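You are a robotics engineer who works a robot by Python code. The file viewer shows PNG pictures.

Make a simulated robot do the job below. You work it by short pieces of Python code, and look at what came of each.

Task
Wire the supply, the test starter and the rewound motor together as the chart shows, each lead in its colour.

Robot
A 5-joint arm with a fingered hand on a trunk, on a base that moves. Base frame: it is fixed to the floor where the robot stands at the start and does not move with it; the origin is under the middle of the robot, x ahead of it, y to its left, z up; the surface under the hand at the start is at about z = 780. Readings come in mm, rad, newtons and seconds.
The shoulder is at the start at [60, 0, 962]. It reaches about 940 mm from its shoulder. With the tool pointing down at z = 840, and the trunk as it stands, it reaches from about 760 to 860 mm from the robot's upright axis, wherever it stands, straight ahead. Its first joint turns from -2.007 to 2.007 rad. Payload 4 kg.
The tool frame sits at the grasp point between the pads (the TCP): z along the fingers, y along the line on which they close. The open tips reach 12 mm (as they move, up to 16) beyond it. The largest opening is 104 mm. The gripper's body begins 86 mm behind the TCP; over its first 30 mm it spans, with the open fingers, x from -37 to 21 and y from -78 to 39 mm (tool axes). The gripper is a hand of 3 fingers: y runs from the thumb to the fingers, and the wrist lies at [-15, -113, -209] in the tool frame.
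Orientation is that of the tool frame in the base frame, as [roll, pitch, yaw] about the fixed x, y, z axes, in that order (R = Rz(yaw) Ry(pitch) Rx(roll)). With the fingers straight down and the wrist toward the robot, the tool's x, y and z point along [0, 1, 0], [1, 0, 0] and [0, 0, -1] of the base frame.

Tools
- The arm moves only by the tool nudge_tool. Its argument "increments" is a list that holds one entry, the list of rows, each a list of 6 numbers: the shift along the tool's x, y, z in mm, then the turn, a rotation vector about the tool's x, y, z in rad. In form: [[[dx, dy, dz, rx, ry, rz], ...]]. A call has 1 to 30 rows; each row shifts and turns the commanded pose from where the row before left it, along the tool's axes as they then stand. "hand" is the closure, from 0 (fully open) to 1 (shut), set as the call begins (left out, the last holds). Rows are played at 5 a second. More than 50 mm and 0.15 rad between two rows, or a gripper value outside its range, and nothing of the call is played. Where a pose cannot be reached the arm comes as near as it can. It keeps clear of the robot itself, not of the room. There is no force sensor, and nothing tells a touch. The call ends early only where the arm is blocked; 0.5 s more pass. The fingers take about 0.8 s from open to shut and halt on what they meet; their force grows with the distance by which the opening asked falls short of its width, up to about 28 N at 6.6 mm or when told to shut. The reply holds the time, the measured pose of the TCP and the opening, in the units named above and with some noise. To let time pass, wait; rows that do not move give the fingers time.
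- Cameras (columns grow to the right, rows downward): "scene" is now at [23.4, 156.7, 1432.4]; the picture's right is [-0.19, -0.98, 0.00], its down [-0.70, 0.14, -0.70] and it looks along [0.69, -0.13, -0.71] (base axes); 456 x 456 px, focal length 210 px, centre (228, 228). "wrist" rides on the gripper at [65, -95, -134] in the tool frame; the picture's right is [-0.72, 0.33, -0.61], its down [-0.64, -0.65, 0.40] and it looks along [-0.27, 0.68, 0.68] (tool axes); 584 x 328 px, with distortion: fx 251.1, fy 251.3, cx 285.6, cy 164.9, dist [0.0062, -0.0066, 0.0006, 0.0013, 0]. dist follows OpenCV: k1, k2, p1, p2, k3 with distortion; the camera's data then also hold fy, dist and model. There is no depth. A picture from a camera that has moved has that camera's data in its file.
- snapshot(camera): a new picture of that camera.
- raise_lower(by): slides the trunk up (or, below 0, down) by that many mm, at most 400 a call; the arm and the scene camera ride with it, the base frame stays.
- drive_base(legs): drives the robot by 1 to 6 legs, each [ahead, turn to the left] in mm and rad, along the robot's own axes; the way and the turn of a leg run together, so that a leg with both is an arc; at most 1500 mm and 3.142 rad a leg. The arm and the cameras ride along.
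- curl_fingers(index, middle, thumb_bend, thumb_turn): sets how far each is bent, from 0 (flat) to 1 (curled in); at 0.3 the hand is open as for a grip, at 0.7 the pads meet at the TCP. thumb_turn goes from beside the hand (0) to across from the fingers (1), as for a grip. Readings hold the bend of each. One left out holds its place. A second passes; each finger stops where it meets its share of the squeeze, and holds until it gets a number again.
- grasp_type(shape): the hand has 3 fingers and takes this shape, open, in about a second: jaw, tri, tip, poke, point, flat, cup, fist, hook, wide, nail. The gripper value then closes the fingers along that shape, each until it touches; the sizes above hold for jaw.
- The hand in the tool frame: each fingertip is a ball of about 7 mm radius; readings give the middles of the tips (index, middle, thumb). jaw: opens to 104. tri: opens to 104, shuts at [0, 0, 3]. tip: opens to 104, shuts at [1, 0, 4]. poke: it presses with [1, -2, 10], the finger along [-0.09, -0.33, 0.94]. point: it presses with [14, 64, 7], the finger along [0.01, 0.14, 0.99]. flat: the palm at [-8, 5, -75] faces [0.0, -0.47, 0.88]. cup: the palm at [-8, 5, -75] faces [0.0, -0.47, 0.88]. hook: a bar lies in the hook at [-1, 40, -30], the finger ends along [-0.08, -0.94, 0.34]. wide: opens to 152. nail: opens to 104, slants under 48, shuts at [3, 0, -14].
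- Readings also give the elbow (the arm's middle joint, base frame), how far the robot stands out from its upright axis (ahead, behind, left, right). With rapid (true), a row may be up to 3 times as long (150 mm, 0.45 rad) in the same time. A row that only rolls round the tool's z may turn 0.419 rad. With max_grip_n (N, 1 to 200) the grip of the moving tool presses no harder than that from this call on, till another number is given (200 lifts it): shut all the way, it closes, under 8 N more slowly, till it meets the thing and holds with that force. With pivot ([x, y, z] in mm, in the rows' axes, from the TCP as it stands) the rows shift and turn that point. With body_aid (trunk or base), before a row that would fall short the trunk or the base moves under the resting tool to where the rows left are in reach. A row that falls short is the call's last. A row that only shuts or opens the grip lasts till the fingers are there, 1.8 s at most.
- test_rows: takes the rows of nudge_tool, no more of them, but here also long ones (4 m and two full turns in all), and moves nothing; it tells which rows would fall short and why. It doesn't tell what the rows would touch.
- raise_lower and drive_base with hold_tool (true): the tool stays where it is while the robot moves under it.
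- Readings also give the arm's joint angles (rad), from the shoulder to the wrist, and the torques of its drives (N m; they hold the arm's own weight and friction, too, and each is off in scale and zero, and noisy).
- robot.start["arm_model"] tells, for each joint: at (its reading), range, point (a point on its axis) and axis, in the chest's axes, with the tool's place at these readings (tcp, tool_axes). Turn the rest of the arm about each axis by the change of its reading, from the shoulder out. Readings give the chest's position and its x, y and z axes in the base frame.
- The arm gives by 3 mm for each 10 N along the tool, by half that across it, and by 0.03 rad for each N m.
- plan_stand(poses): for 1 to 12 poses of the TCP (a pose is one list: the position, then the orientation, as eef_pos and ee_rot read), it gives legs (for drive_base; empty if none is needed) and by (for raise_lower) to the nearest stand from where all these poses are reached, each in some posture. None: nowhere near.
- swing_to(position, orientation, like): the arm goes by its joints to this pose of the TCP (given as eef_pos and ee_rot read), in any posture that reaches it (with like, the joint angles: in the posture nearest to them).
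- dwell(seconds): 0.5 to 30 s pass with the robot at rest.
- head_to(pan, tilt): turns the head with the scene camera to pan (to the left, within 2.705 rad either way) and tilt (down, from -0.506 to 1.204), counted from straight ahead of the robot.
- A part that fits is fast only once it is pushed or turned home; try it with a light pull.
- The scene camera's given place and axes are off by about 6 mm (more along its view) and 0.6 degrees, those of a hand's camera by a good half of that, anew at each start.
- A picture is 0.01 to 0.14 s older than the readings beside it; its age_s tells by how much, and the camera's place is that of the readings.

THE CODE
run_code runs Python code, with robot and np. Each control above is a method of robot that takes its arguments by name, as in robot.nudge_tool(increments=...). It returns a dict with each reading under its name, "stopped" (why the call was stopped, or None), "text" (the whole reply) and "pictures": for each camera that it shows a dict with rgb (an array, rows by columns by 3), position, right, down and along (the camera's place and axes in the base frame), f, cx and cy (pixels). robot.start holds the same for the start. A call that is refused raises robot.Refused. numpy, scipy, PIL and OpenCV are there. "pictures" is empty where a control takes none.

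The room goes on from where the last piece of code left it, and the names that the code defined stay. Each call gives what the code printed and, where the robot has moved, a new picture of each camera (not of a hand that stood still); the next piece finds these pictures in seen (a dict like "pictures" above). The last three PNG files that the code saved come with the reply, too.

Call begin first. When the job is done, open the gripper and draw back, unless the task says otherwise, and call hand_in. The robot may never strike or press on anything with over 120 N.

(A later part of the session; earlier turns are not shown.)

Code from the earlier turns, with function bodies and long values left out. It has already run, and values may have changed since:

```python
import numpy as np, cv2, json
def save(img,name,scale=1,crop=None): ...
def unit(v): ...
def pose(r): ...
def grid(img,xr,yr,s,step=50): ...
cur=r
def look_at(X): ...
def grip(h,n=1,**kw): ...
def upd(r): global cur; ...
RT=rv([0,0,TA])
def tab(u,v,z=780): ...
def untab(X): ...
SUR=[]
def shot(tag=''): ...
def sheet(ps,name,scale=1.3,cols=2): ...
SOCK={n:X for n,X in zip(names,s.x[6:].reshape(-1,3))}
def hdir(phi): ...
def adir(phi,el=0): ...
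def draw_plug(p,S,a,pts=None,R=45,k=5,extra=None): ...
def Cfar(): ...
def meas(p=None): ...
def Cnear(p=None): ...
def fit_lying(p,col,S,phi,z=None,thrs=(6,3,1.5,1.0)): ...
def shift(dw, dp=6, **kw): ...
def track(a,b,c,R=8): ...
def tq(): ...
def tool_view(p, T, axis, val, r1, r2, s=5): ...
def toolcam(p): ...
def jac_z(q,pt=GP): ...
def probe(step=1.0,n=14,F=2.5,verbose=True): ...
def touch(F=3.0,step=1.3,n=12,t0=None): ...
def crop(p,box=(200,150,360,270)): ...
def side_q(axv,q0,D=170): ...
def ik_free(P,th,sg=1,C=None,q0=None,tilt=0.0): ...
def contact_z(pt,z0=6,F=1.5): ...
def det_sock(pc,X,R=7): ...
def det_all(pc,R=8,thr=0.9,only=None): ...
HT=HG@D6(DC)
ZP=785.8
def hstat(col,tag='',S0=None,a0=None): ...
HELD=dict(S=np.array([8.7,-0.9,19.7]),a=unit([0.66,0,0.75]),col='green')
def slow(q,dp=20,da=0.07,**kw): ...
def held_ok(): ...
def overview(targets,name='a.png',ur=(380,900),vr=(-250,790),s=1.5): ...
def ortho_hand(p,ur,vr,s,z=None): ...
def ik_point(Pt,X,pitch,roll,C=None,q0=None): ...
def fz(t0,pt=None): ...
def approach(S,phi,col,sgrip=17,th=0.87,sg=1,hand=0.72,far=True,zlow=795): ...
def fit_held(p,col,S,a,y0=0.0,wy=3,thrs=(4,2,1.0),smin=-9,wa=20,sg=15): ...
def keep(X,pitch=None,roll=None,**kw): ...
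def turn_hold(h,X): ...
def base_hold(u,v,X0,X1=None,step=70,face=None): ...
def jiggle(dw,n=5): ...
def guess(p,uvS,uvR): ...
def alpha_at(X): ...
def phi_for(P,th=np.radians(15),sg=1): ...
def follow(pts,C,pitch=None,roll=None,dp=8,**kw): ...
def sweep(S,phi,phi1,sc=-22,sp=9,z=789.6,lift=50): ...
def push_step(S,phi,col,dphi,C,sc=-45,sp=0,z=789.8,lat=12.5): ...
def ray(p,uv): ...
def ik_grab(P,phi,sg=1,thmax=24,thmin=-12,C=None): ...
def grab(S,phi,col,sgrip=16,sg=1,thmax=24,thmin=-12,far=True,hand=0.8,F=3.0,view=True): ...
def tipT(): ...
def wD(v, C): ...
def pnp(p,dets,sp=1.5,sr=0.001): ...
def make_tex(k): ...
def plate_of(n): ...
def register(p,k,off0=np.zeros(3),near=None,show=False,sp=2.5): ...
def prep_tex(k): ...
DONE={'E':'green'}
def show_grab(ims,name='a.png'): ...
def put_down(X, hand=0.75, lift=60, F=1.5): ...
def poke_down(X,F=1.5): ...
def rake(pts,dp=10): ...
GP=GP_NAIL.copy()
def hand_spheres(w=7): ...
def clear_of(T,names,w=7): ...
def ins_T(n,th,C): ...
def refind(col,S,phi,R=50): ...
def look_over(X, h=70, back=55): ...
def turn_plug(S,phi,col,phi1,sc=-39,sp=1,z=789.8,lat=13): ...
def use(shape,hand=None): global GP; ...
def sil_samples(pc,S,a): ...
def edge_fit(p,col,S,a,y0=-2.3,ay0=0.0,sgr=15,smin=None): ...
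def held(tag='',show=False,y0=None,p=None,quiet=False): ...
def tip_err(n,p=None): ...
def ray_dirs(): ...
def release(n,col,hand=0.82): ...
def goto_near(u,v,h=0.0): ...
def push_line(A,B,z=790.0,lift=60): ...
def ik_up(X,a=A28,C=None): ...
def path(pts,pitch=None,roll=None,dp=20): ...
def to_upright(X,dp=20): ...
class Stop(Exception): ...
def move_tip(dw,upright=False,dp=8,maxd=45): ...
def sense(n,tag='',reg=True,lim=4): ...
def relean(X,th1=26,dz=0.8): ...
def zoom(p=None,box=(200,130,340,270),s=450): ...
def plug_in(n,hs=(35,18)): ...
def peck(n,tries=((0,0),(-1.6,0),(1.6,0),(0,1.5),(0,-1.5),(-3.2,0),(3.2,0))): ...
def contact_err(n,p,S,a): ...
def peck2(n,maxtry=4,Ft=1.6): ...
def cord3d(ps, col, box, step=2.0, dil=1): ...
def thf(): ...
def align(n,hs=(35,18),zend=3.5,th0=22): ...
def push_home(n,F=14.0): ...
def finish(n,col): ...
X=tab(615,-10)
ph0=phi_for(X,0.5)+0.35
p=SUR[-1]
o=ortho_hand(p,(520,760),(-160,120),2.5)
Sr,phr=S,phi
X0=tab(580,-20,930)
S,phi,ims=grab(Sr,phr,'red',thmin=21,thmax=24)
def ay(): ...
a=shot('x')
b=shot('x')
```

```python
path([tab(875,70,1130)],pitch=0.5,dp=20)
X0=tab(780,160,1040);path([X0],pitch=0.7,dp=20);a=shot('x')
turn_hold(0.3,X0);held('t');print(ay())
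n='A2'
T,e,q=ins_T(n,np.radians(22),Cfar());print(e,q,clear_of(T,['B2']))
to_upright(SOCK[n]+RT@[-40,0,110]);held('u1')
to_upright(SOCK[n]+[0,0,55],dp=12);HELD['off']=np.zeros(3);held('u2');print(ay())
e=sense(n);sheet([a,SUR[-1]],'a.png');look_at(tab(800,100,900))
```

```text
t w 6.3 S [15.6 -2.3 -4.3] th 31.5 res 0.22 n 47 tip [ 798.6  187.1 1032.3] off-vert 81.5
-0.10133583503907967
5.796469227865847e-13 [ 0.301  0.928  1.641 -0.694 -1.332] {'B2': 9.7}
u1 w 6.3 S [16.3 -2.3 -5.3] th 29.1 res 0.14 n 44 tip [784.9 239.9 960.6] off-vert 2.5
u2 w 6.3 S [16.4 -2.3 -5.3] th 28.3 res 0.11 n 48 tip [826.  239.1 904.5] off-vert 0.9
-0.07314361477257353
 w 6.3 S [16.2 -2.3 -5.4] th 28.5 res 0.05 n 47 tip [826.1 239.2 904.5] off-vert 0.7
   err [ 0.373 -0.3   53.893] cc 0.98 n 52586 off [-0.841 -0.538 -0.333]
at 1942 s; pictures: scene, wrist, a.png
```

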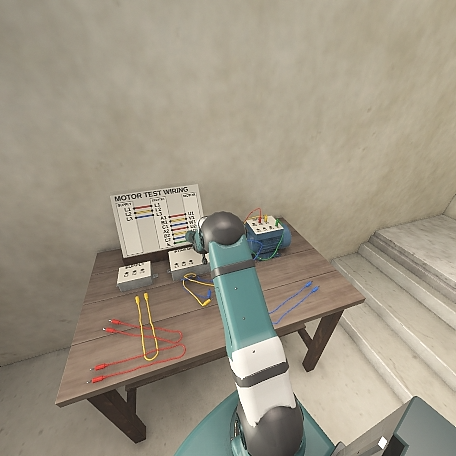

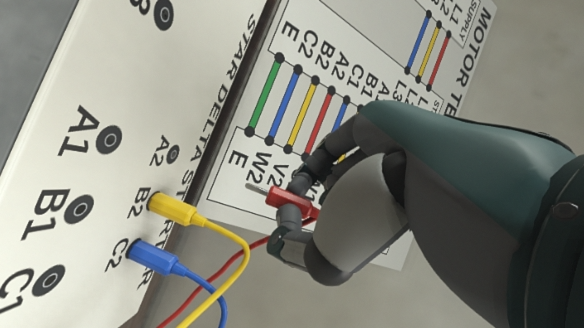

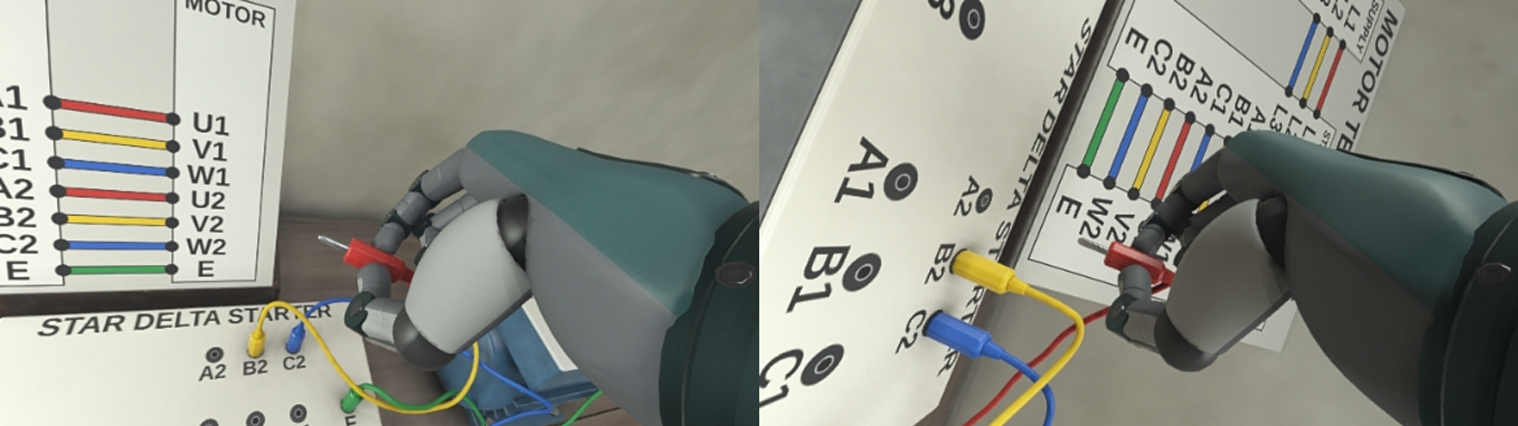

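```python
align(n,hs=(35,18),th0=23)
st,ims=peck2(n);save(np.hstack(ims),'a.png');print(untab(tip_err(n)),ay())
```

```text
35 w 6.3 S [16.1 -2.3 -5.4] th 28.6 res 0.09 n 47 tip [826.1 239.1 904.6] off-vert 0.6
   err [ 0.363 -0.38  54.003] cc 0.98 n 52049 off [-0.846 -0.535 -0.343]
18 w 6.3 S [16.1 -2.3 -5.4] th 28.8 res 0.08 n 47 tip [829.1 237.3 886.5] off-vert 0.3
   err [ 3.551 -1.746 35.919] cc 0.98 n 46048 off [-0.159  0.463  0.206]
low w 6.3 S [16.1 -2.3 -5.3] th 29.5 res 0.11 n 47 tip [828.1 240.2 868.3] off-vert 0.5
   err [ 2.206  0.89  18.067] cc 0.98 n 35834 off [-0.764  0.847  0.41 ]
in 3.4/-0.4 1.8/-0.1 0.9/-0.3 -0.0/-0.5 0.1/-0.1 -1.1/-0.2 -3.8/0.0 -3.9/2.4 -5.4/0.9 | cerr [-17.6   1.7   0. ] cc 0.95 dS [-1.1  0.  -0.7] 5.6
[ 2.745  0.618 -5.663] -0.12502778269052042
at 1952 s; pictures: scene, wrist, a.png
```

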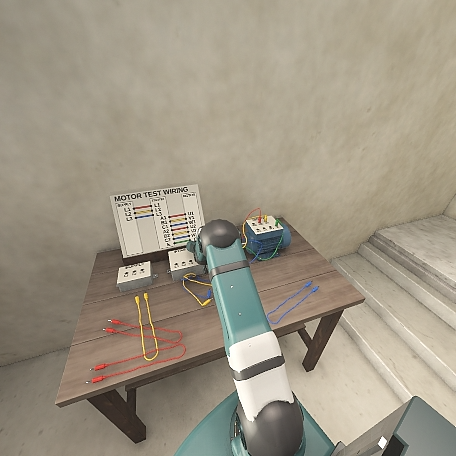

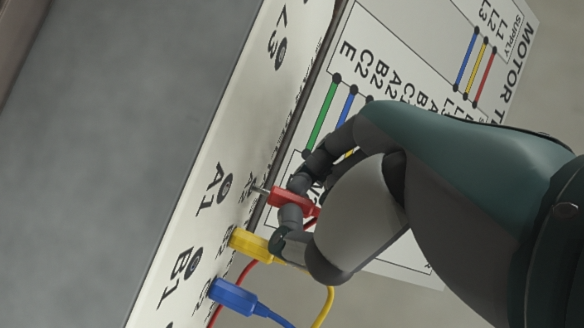

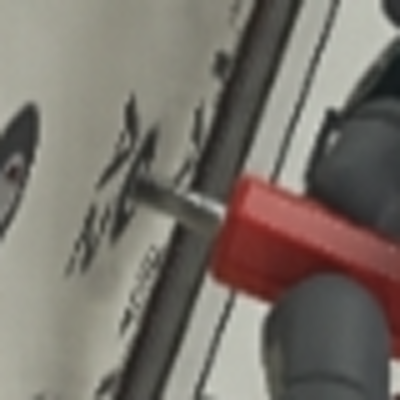

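```python
def centre(n,k=2):
    for i in range(k):
        e=tip_err(n);c=-np.r_[e[:2],0]/(k-i)*0.8;c=c*min(1,2.5/np.linalg.norm(c))
        move_tip(c+[0,0,-1.0]);print('c',untab(tip_err(n)).round(1),round(fz(HELD['t0'],tipT()),1))
centre(n)
if finish(n,'red'):
    path([tab(640,200,1050)])
    acc=overview([(tab(720,100,820),360,1.15,0.3)],ur=(500,900),vr=(-250,400),s=1.8)
```

```text
c [ 2.7  0.7 -5.7] 2.3
c [ 0.8  0.8 -5.1] 4.4
push -6.8/5.5 -9.1/3.5 -9.5/4.0 -9.7/5.5 -11.4/8.5 -11.3/11.0 -11.5/11.5 -12.4/15.5 -12.7/17.1 -14.6/19.1 -14.9/19.8 -15.1/21.0 -16.9/21.4
pull -15.8/18.1 -16.3/14.6 -16.0/11.5 -14.8/8.0 -14.7/5.5 -14.1/2.6 -14.0/1.6 -13.6/-0.5 -13.4/-2.8
NOT SURE
at 1964 s; pictures: scene, wrist, a.png
```

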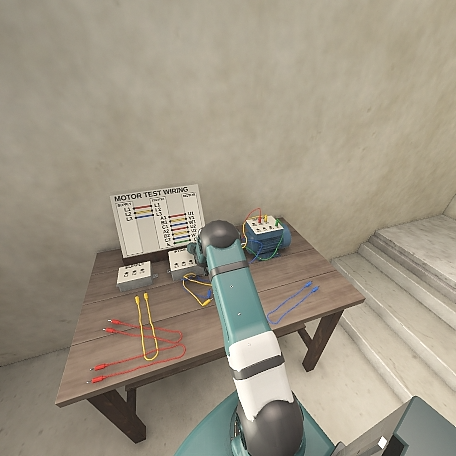

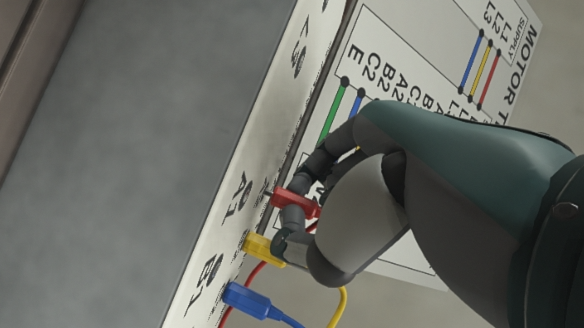

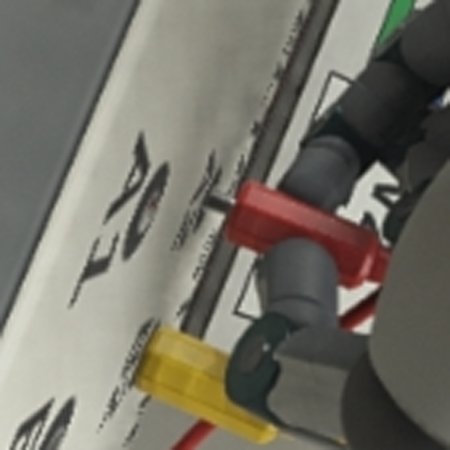

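```python
upd(robot.dwell(seconds=0.5));p=shot('st')
r_=edge_fit(p,'red',HELD['S']-HELD['a']*2.5,HELD['a']);print(r_[0],np.degrees(np.arctan2(r_[1][2],r_[1][0])),r_[3:],HELD['S'],thf())
g=register(p,'st',near=SOCK[n],off0=HELD['off']);T=g['T'];print(g['cc'],untab(g['off']))
f=np.array(cur['fingertips']);mid=(f[0]+f[2])/2;print(f,cur['width'])
print('pinch',untab((T@np.r_[mid,1])[:3]-SOCK[n]),'S',untab((T@np.r_[r_[0],1])[:3]-SOCK[n]),'axis',untab(T[:3,:3]@r_[1]))
print('clear',clear_of(T,['B2']),'cam',untab((T@HT)[:3,3]))
H=hand_spheres();Pw=H[:,:3]@T[:3,:3].T+T[:3,3];print('lowest',(Pw[:,2]-H[:,3]).min()-SOCK[n][2])
save(np.hstack([r_[2],draw_plug(g['pc'],SOCK[n]+[0,0,5],np.array([0,0,-1.]),k=5,R=40)]),'a.png')
```

```text
[14.298 -2.301 -7.647] 29.214132805539357 (0.2316372373323539, 35) [16.074 -2.317 -5.257] 29.50713351835627
0.9094432795489606 [ 0.741  0.665 -0.674]
[[  3.5   9.4 -14. ]
 [ -8.6  -1.5 -59. ]
 [  0.8 -12.5 -16.7]] 5.4
pinch [-0.699  1.643 19.67 ] S [-0.482  0.498  5.313] axis [ 0.008 -0.004 -1.   ]
clear {'B2': 10.2} cam [659.371 254.546 871.302]
lowest 8.28911582214323
at 1964 s; pictures: scene, wrist, a.png
```

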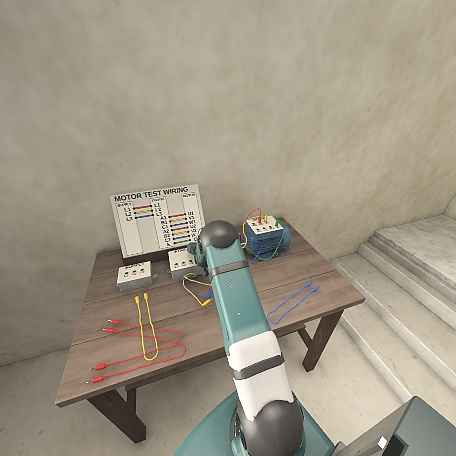

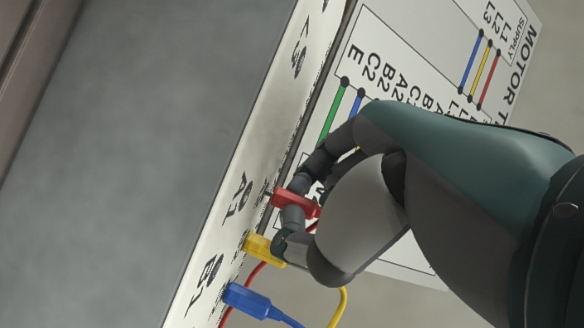

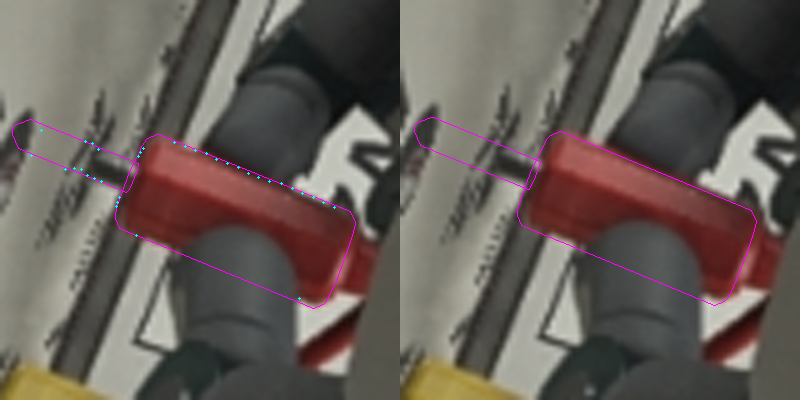

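```python
HELD.update(S=r_[0],a=r_[1])
def regrip(up=4):
    grip(0.85,4);shift([0,0,up]);HELD['S']=HELD['S']+HELD['a']*up
    grip(1.0,6,max_grip_n=5)
    for Fg in [12,200]: grip(1.0,3,max_grip_n=Fg)
    upd(robot.dwell(seconds=0.5));print('regrip',cur['width'],cur['fingertips'])
grip(0.85,4);upd(robot.dwell(seconds=0.5));HELD['t0']=tq();regrip(4)
def push_wiggle(n,F=16,Fmax=24):
    t0=HELD['t0'];log=[];d,l=ray_dirs();W=[d,-d,-d,d,l,-l,-l,l];k2=0;zs=[]
    for k in range(30):
        f_=fz(t0,tipT());e=tip_err(n);z=e[2];log.append('%.1f/%.1f'%(z,f_))
        if (f_>13 and z<-16.8) or f_>Fmax or z<-22 or not cur['width']>1.5: break
        if f_>F-4: move_tip(W[k2%8]*1.0+[0,0,-0.8]);k2+=1
        else: move_tip(np.array([0,0,-1.6]))
    print('push',' '.join(log),untab(e));log=[]
    for k in range(14):
        move_tip(np.array([0,0,2.0 if f_>3 else 1.0]));f_=fz(t0,tipT());z=tip_err(n)[2];log.append('%.1f/%.1f'%(z,f_))
        if f_<-1.8: break
    print('pull',' '.join(log));move_tip(np.array([0,0,-1.2]))
push_wiggle(n);upd(robot.dwell(seconds=0.5));save(zoom(),'a.png')
```

```text
regrip 6.5 [[4.1, 9.0, -13.6], [-8.7, -2.3, -59.2], [2.2, -11.7, -15.7]]
push -12.3/0.2 -12.1/2.9 -12.3/4.4 -12.2/6.3 -13.5/9.1 -13.7/12.1 -14.1/11.1 -14.0/13.4 -14.1/13.9 -14.3/16.2 -14.8/16.3 -15.5/18.1 -16.1/17.9 -16.3/19.3 -16.5/19.3 -16.9/19.4 [  0.646   2.145 -16.938]
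pull -18.2/16.2 -18.1/14.7 -16.6/9.9 -15.6/7.0 -15.2/4.1 -15.0/1.1 -14.6/-0.8 -14.8/-3.3
at 1982 s; pictures: scene, wrist, a.png
```

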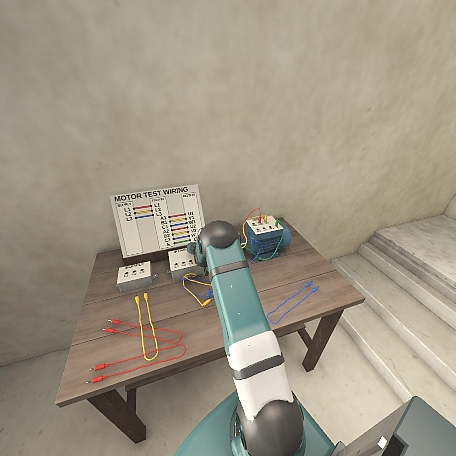

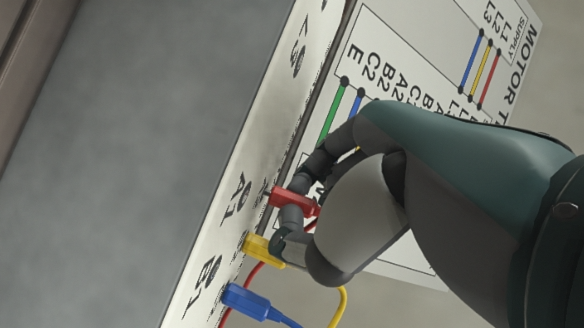

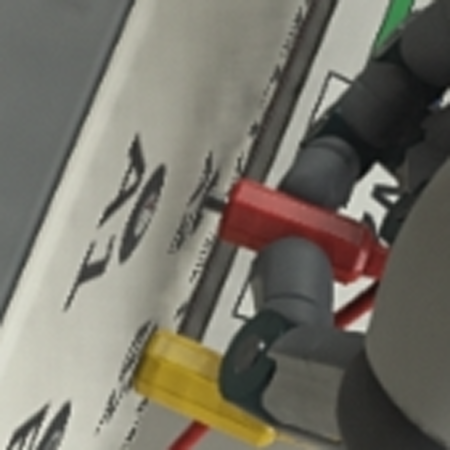

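```python
def pinch_z(n):
    T=meas();T[:3,3]+=HELD.get('off',np.zeros(3));f=np.array(cur['fingertips']);return (T@np.r_[(f[0]+f[2])/2,1])[:3]-SOCK[n]
grip(0.84,4);upd(robot.dwell(seconds=0.5));e=pinch_z(n);print(untab(e))
shift([0,0,41.5-e[2]]);upd(robot.dwell(seconds=0.5));e=pinch_z(n);print(untab(e));i0=zoom()
shift(-np.r_[e[:2],0]*0.7);upd(robot.dwell(seconds=0.5));t0=tq()
grip(1.0,8,max_grip_n=5);print(cur['width']);i1=zoom()
for Fg in [12,200]: grip(1.0,3,max_grip_n=Fg)
upd(robot.dwell(seconds=0.5));print(cur['width'],cur['fingertips'],untab(pinch_z(n)),fz(t0));i2=zoom()
save(np.hstack([i0,i1,i2]),'a.png')
```

```text
[ 2.257  3.329 20.509]
[ 1.218  1.335 39.365]
4.1
0.4 [[4.1, 4.7, -13.8], [-9.3, -2.4, -59.0], [2.9, -8.9, -16.0]] [ 0.957 -0.423 40.744] 4.941758833302717
at 1992 s; pictures: scene, wrist, a.png
```

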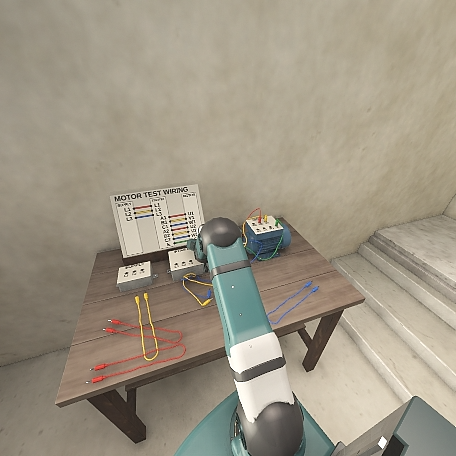

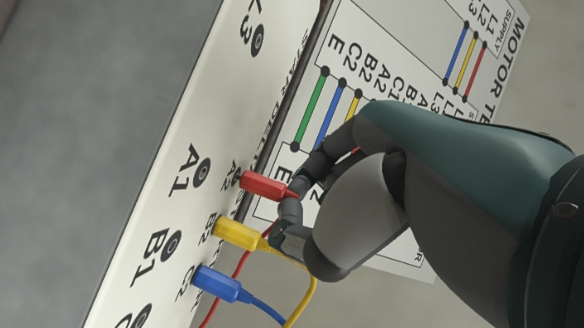

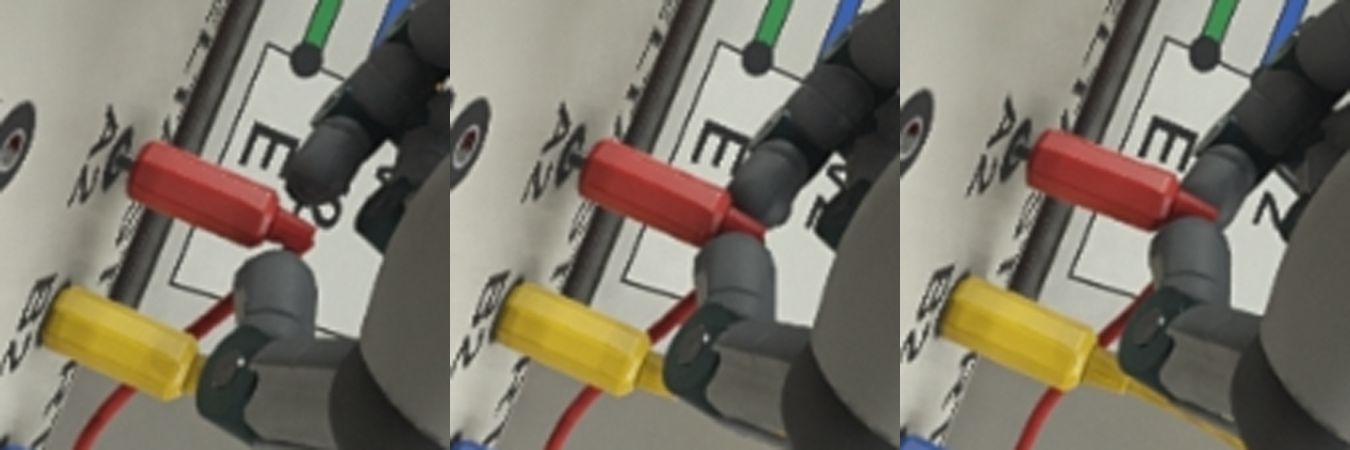

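```python
grip(0.84,4);T=pose(cur);w=T[:3,2].copy();w[2]=0;w=unit(w)
shift(w*2.5+[0,0,1.0]);upd(robot.dwell(seconds=0.5));i0=zoom();t0=tq();print(untab(pinch_z(n)))
grip(1.0,8,max_grip_n=6);upd(robot.dwell(seconds=0.5));print(cur['width'],cur['fingertips'],untab(pinch_z(n)),fz(t0));i1=zoom()
save(np.hstack([i0,i1]),'a.png')
```

```text
[ 2.205  0.671 40.047]
0.0 [[3.6, 3.8, -13.6], [-7.8, -1.8, -60.0], [2.5, -9.5, -15.2]] [ 0.731 -1.458 40.327] 2.8270422534855126
at 1998 s; pictures: scene, wrist, a.png
```

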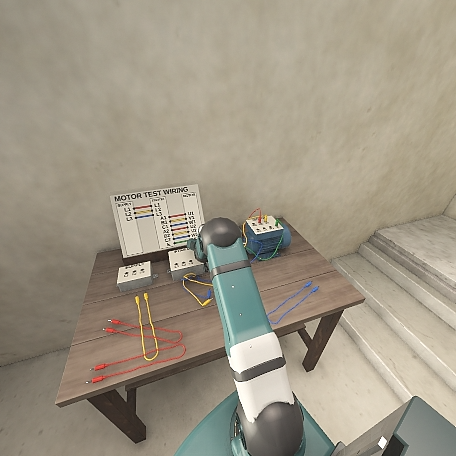

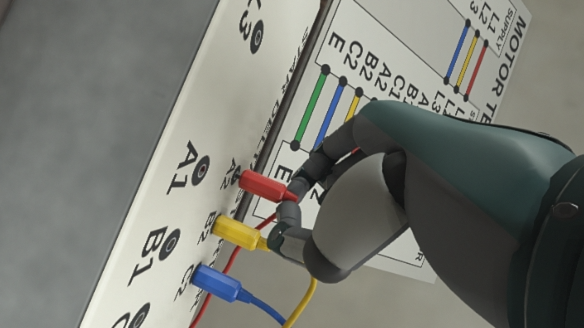

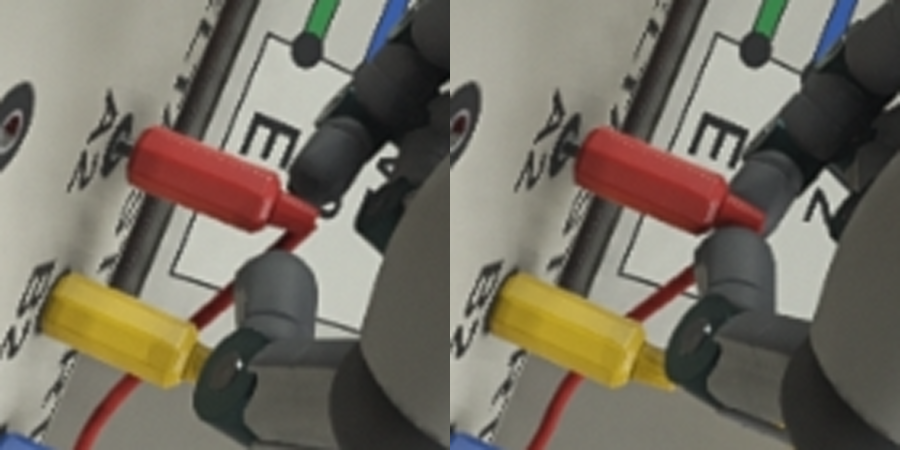

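```python
grip(1.0,3,max_grip_n=15);log=[];fprev=0
for k in range(26):
    shift([0,0,-1.5]);f_=fz(t0,GP);e=pinch_z(n);log.append('%.1f/%.1f/w%.1f'%(e[2],f_,cur['width']))
    if f_>32 or e[2]<31 or (f_<fprev-2.5 and fprev>8): break
    fprev=f_
print(' '.join(log),untab(e));upd(robot.dwell(seconds=0.5));save(zoom(),'a.png')
```

```text
40.3/4.7/w0.0 39.8/7.4/w0.0 39.2/8.2/w0.0 38.9/10.0/w0.0 37.5/9.5/w0.0 35.9/8.5/w0.0 34.6/10.5/w0.0 34.4/11.7/w0.0 34.3/15.9/w0.0 34.2/18.0/w0.0 34.1/19.9/w0.0 33.6/23.3/w0.0 33.5/25.8/w0.0 33.7/27.3/w0.0 33.6/31.0/w0.0 33.4/32.6/w0.0 [ 3.063 -1.265 33.404]
at 2006 s; pictures: scene, wrist, a.png
```

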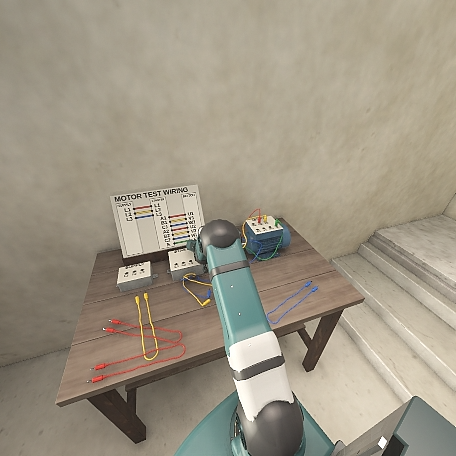

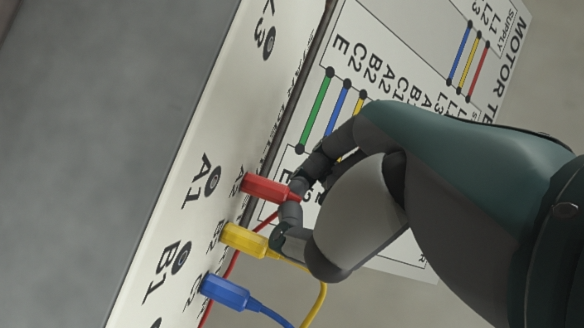

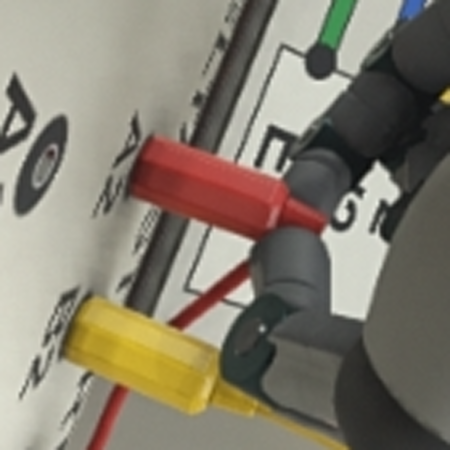

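```python
def unload(t0,lim=1.0):
    for k in range(20):
        f_=fz(t0,GP)
        if f_<lim: break
        shift([0,0,min(4,max(1,f_*0.4))])
    return f_
print(unload(t0,2.0),untab(pinch_z(n)))
grip(1.0,1,max_grip_n=200)
im,w=release(n,'red');DONE[n]='red';save(im,'c.png')
shift(-w*45+[0,0,60],dp=20)
path([tab(640,200,1050)])
acc=overview([(tab(720,100,820),360,1.15,0.3)],ur=(500,900),vr=(-250,400),s=1.8);save(SUR[-1]['rgb'],'b.png',2)
```

```text
0.07147696399143944 [ 2.37  -3.041 36.243]
at 2021 s; pictures: scene, wrist, c.png, a.png, b.png
```

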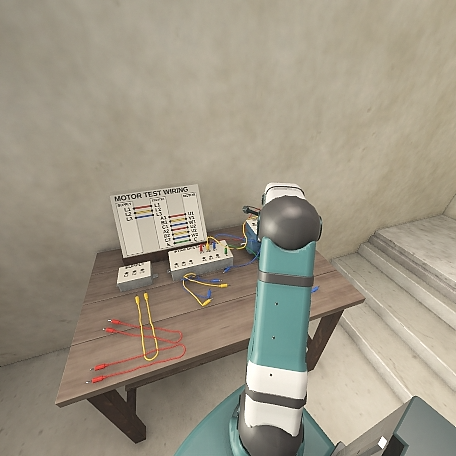

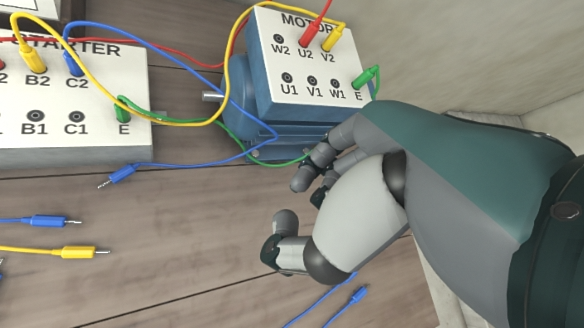

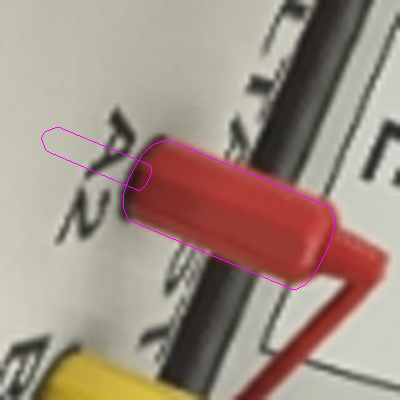

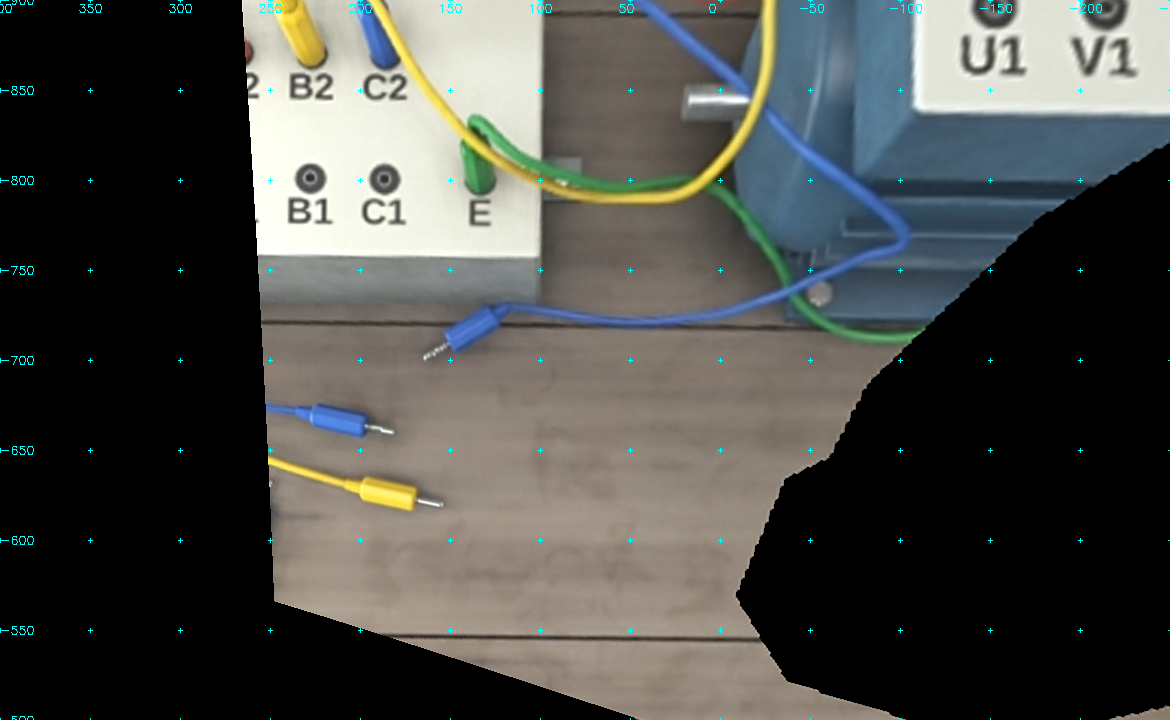

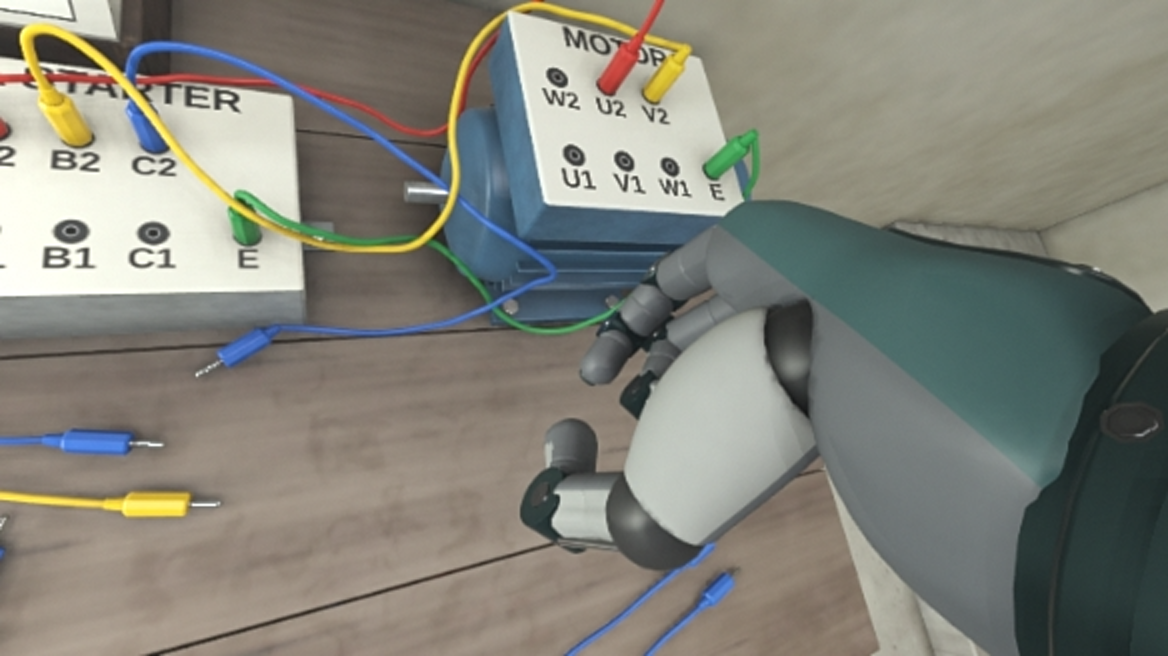

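```python
use('poke')
pt=0.38
path([tab(620,50,900)],pitch=pt,roll=0.0)
path([tab(680,55,815)],pitch=pt,dp=12);a=shot('x');C=Cnear()
follow([tab(738,58,806)],C,dp=8);b=shot('x');t0=tq()
follow([tab(738,58,793)],Cnear(),dp=6);touch(1.5,t0=t0,n=7);shift([0,0,0.8]);c=shot('x')
sheet([a,b,c],'a.png')
```

```text
touch z 785.6 F 2.8
at 2037 s; pictures: scene, wrist, a.png
```

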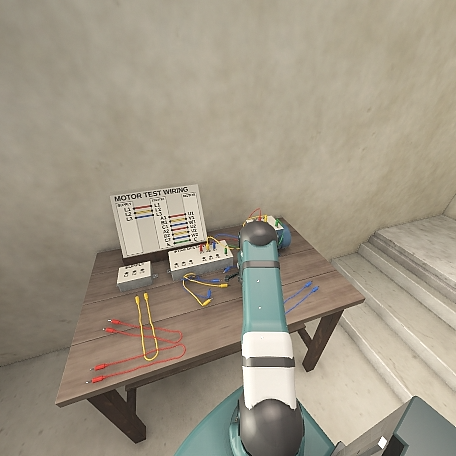

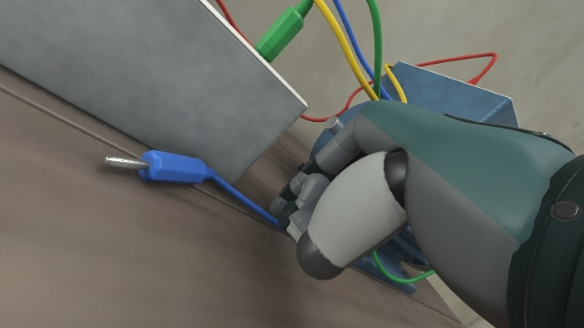

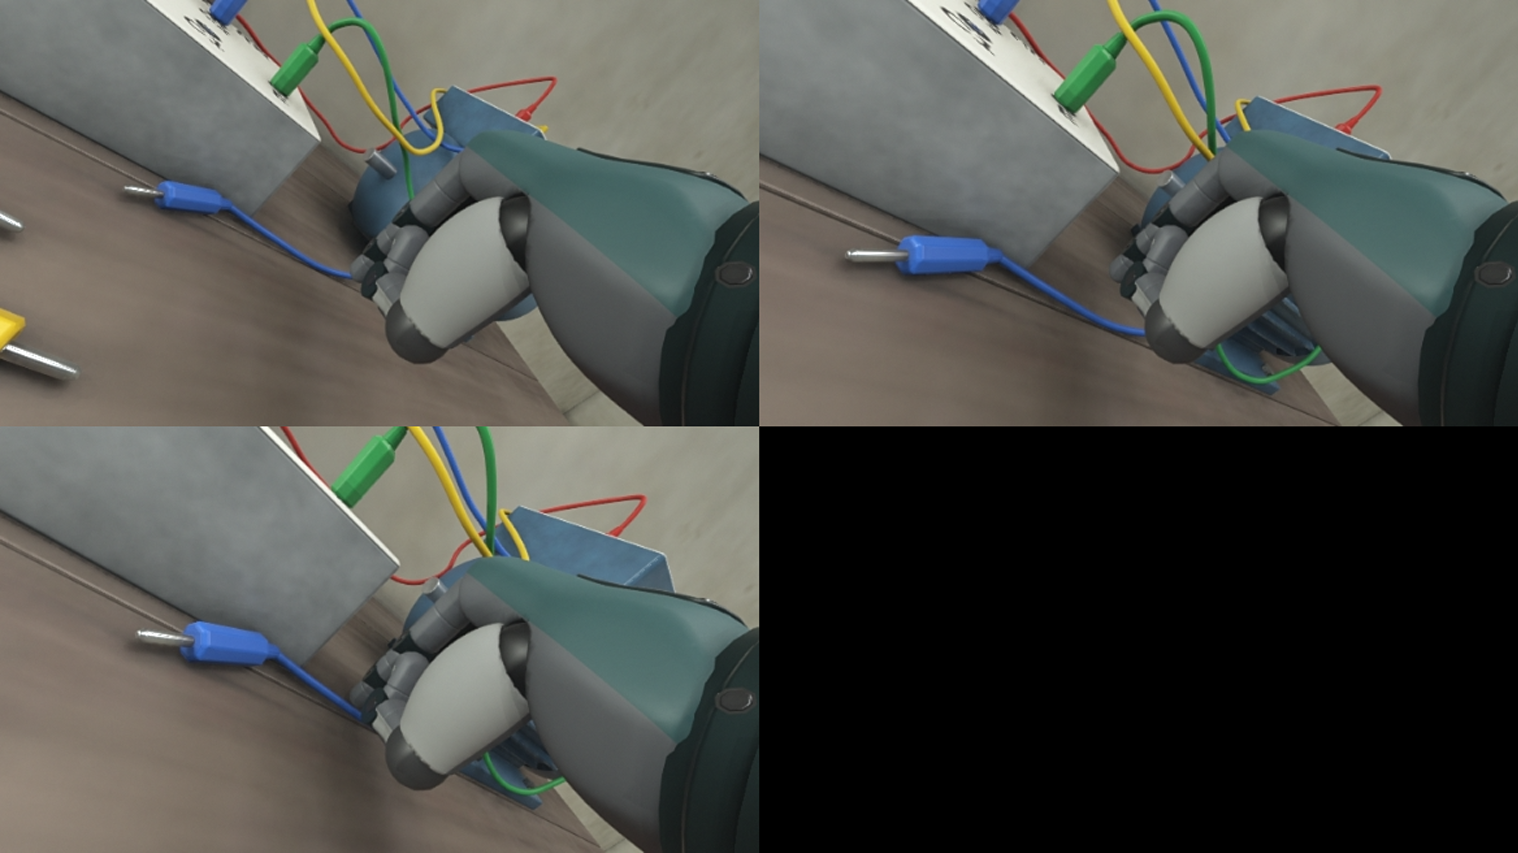

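```python
rake([tab(690,52),tab(625,40)],dp=8);a=shot('x')
shift(RT@[6,0,0]);shift([0,0,50],dp=12)
look_over(tab(650,70),h=100,back=60)
p=shot('x');o=ortho_hand(p,(520,780),(-120,240),2.5);save(grid(o,(520,780),(-120,240),2.5,20),'a.png')
```

```text
at 2045 s; pictures: scene, wrist, a.png
```

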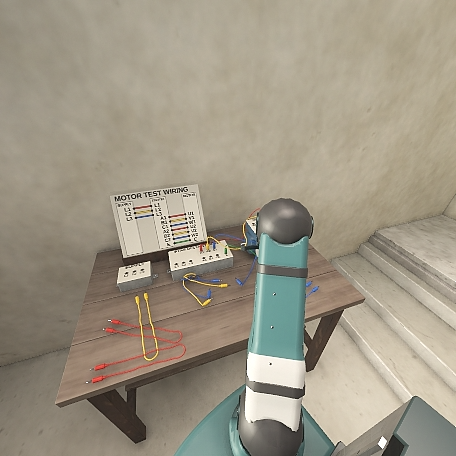

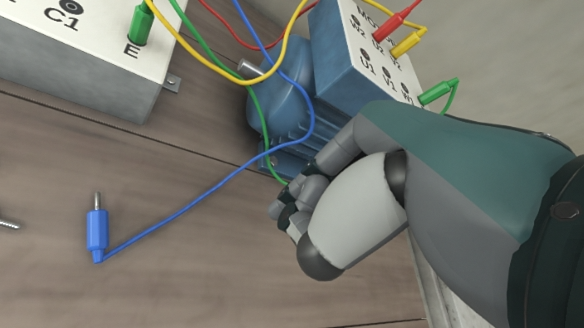

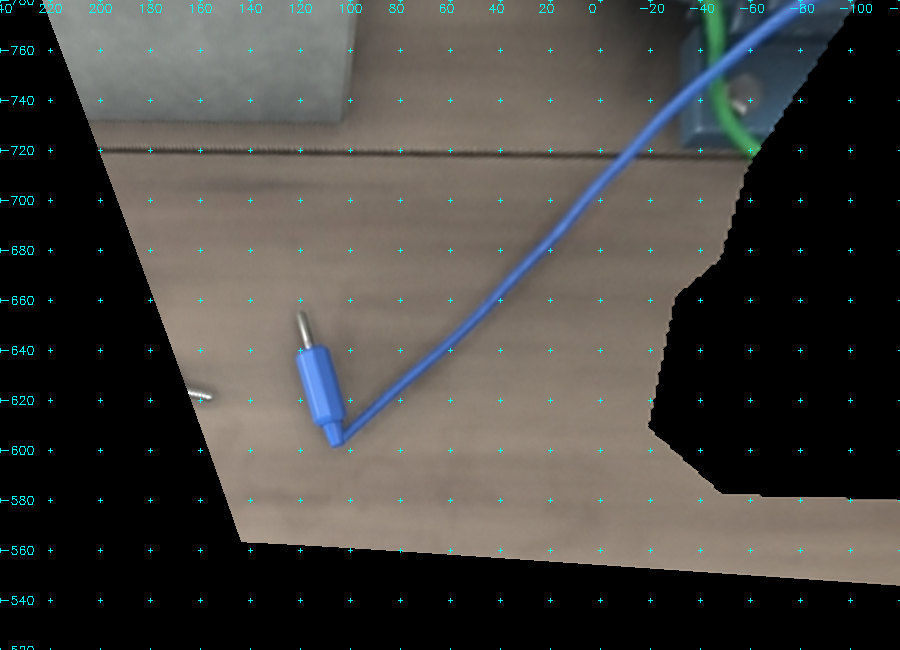

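```python
S,phi,im=fit_lying(p,'blue',tab(640,116,ZP),np.radians(15),z=ZP)
print(np.degrees(phi_for(tab(620,120),np.radians(23))))
S,phi,im2=turn_plug(S,phi,'blue',np.radians(43))
p=SUR[-1];o=ortho_hand(p,(520,780),(-120,240),2.5);save(grid(o,(520,780),(-120,240),2.5,20),'a.png')
print(ik_grab(S-hdir(phi)*16,phi,1,30,-24))
```

```text
fit blue [638.928 115.638 785.8  ] phi 15.6 n 146 rms 0.17
43.2365019434721
plug blue [619.357 122.795 785.8  ] phi 45.3 len 35.4 wid 13.7
fit blue [630.279 133.853 785.8  ] phi 45.3 n 122 rms 0.24
(array([ 0.632,  0.678,  2.13 , -0.398,  0.572]), {'th': np.float64(21.2), 'skew': np.float64(0.1), 'err': np.float64(0.0)})
at 2052 s; pictures: scene, wrist, a.png
```

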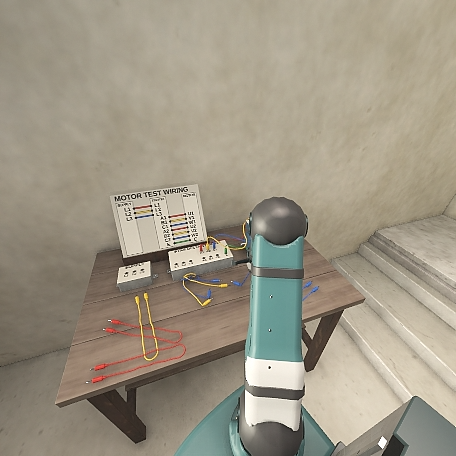

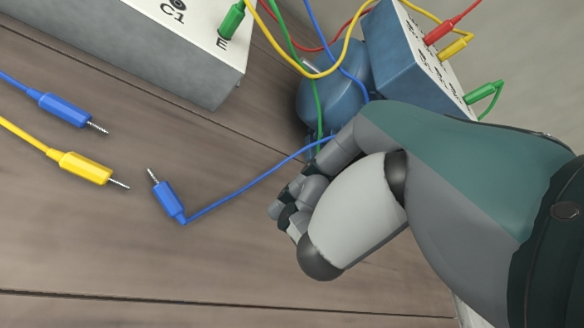

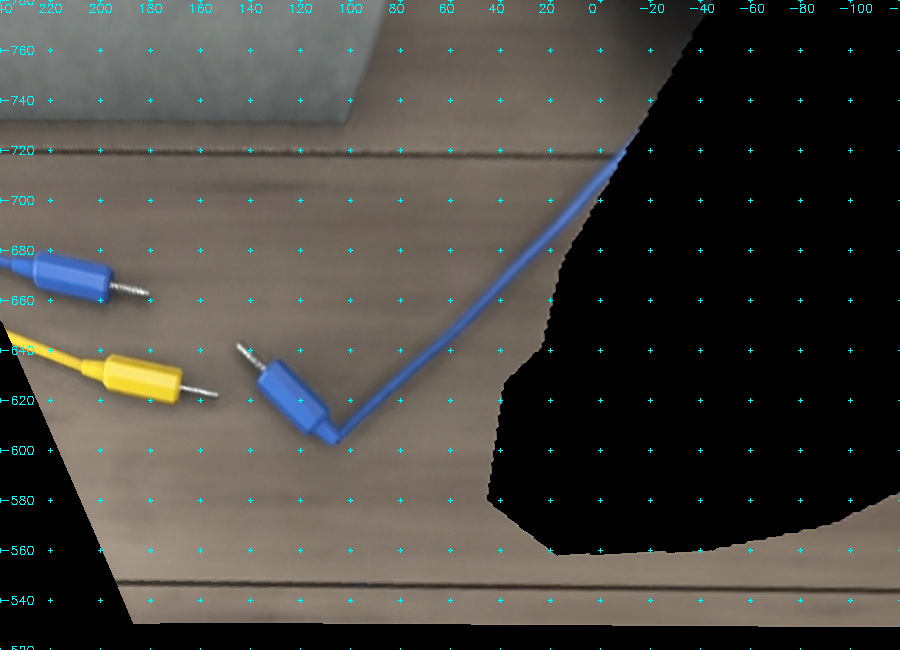

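```python
Sb,phb=S,phi
use('nail',0.8)
S,phi,ims=grab(Sb,phb,'blue',thmin=22,thmax=24)
show_grab(ims);print(ay())
n='mW2'
if held_ok():
    path([tab(625,110,860),tab(660,70,1000)],dp=18);held('up');a=SUR[-1]
    T,e,q=ins_T(n,np.radians(22),Cfar());print(e,q,clear_of(T,['mU2']))
    to_upright(SOCK[n]+RT@[-80,70,100]);held('u1');b=SUR[-1]
    to_upright(SOCK[n]+[0,0,60],dp=12);HELD['off']=np.zeros(3);held('u2');print(ay())
    e=sense(n);sheet([a,b,SUR[-1]],'b.png')
```

```text
fit blue [629.945 134.354 785.8  ] phi 45.3 n 137 rms 0.22
{'th': np.float64(22.0), 'skew': np.float64(-0.3), 'err': np.float64(0.0)}
touch z 787.4 F 3.9
w 9.5 6.9 [[4.7, 8.5, -13.8], [-9.1, -1.7, -57.9], [2.7, -11.7, -15.1]]
got w 6.9 S [17.  -2.3 -6.7] th 24.9 res 0.14 n 43 tip [643.3 144.8 800. ] off-vert 87.1
-0.11689172249995716
up w 6.9 S [17.8 -2.3 -7.1] th 21.2 res 0.18 n 44 tip [685.8  95.4 999.9] off-vert 90.6
9.175272757066785e-13 [ 0.669  0.836  1.43  -0.392 -1.332] {'mU2': 17.0}
u1 w 6.8 S [18.2 -2.3 -8.2] th 18.4 res 0.08 n 51 tip [ 738.1   32.  1056.1] off-vert 2.8
u2 w 6.8 S [18.2 -2.3 -8.3] th 17.9 res 0.06 n 51 tip [ 820.1  -40.6 1015.2] off-vert 0.6
-0.034250134412219926
 w 6.8 S [18.2 -2.3 -8.4] th 17.8 res 0.05 n 51 tip [ 820.1  -40.3 1015.2] off-vert 0.7
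   err [-0.51  -0.215 59.743] cc 0.98 n 25869 off [-0.199  0.697 -0.369]
at 2082 s; pictures: scene, wrist, a.png, b.png
```

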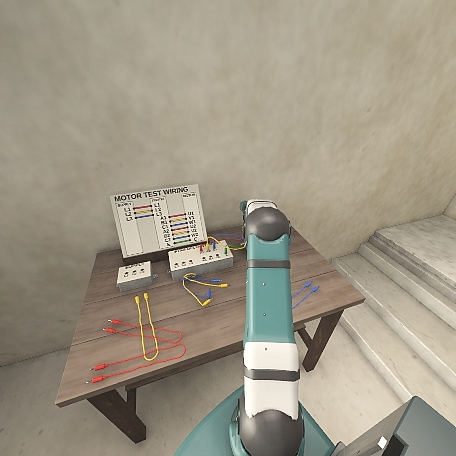

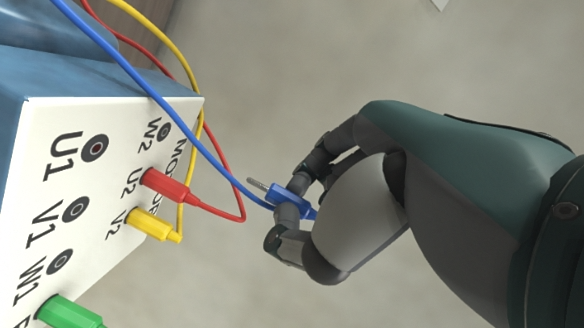

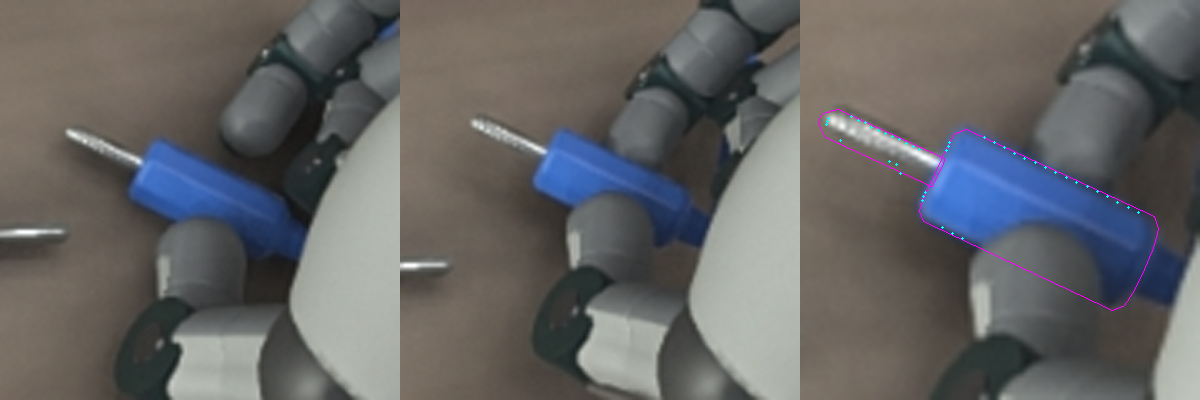

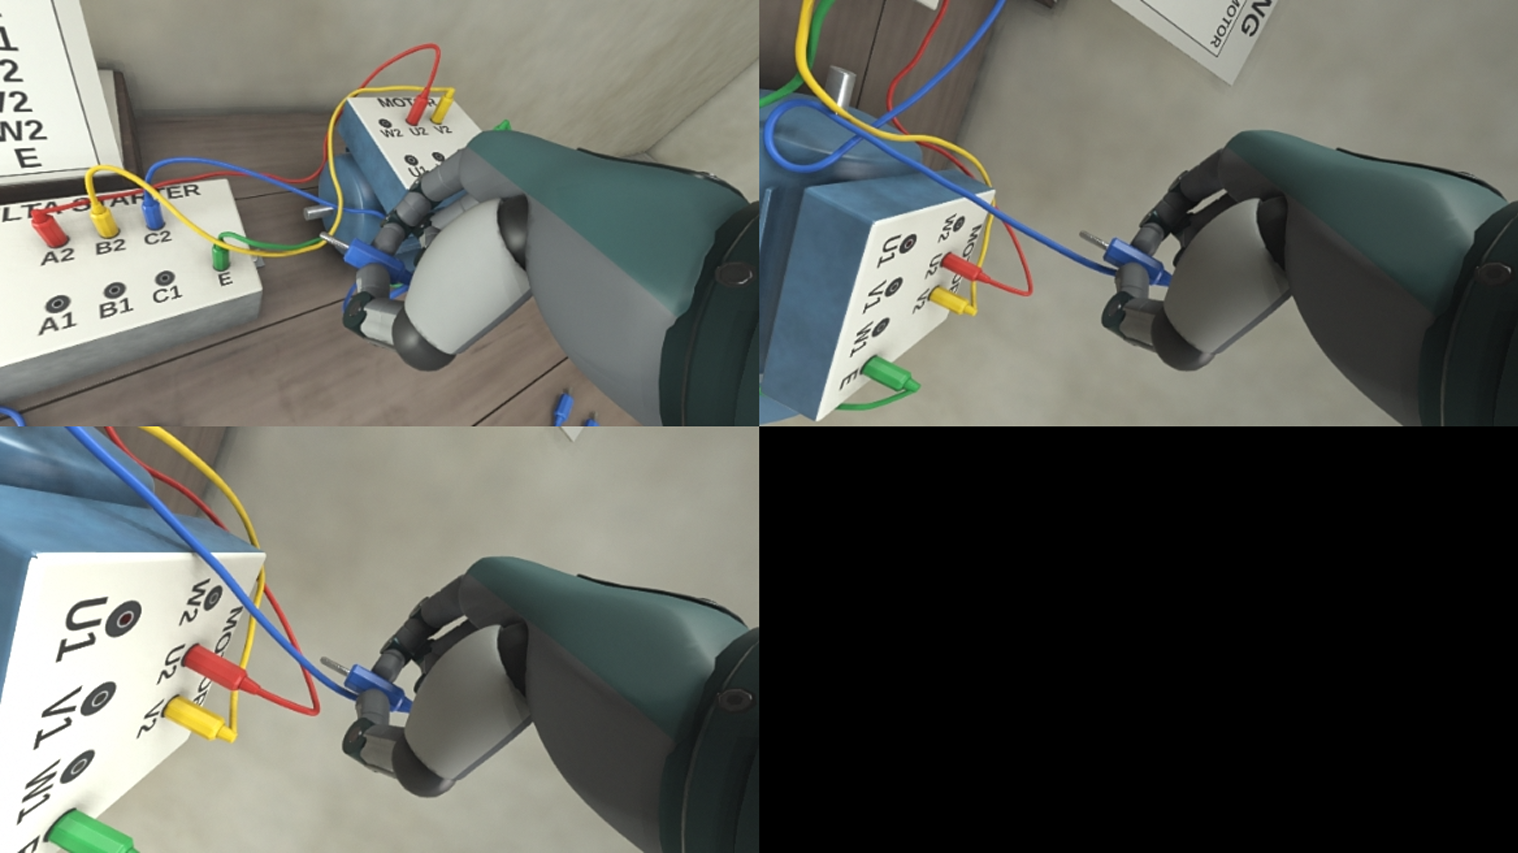

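```python
move_tip(np.array([0,0,32])-e,True);e=sense(n,'32');a=SUR[-1]
move_tip(np.array([0,0,14])-e,True);e=sense(n,'14');b=SUR[-1]
save(np.hstack([zoom(a,(150,60,350,260),600),zoom(b,(150,60,350,260),600)]),'a.png')
```

```text
32 w 6.8 S [18.1 -2.3 -8.2] th 18.1 res 0.07 n 49 tip [822.1 -40.5 987.7] off-vert 0.4
   err [ 1.819 -1.322 31.736] cc 0.98 n 14666 off [-0.073 -0.324 -0.872]
14 w 6.8 S [18.2 -2.3 -8. ] th 18.1 res 0.12 n 47 tip [818.9 -38.3 969.6] off-vert 0.0
   err [-1.338  0.719 13.874] cc 0.96 n 7312 off [ 0.195  0.211 -0.625]
at 2085 s; pictures: scene, wrist, a.png
```

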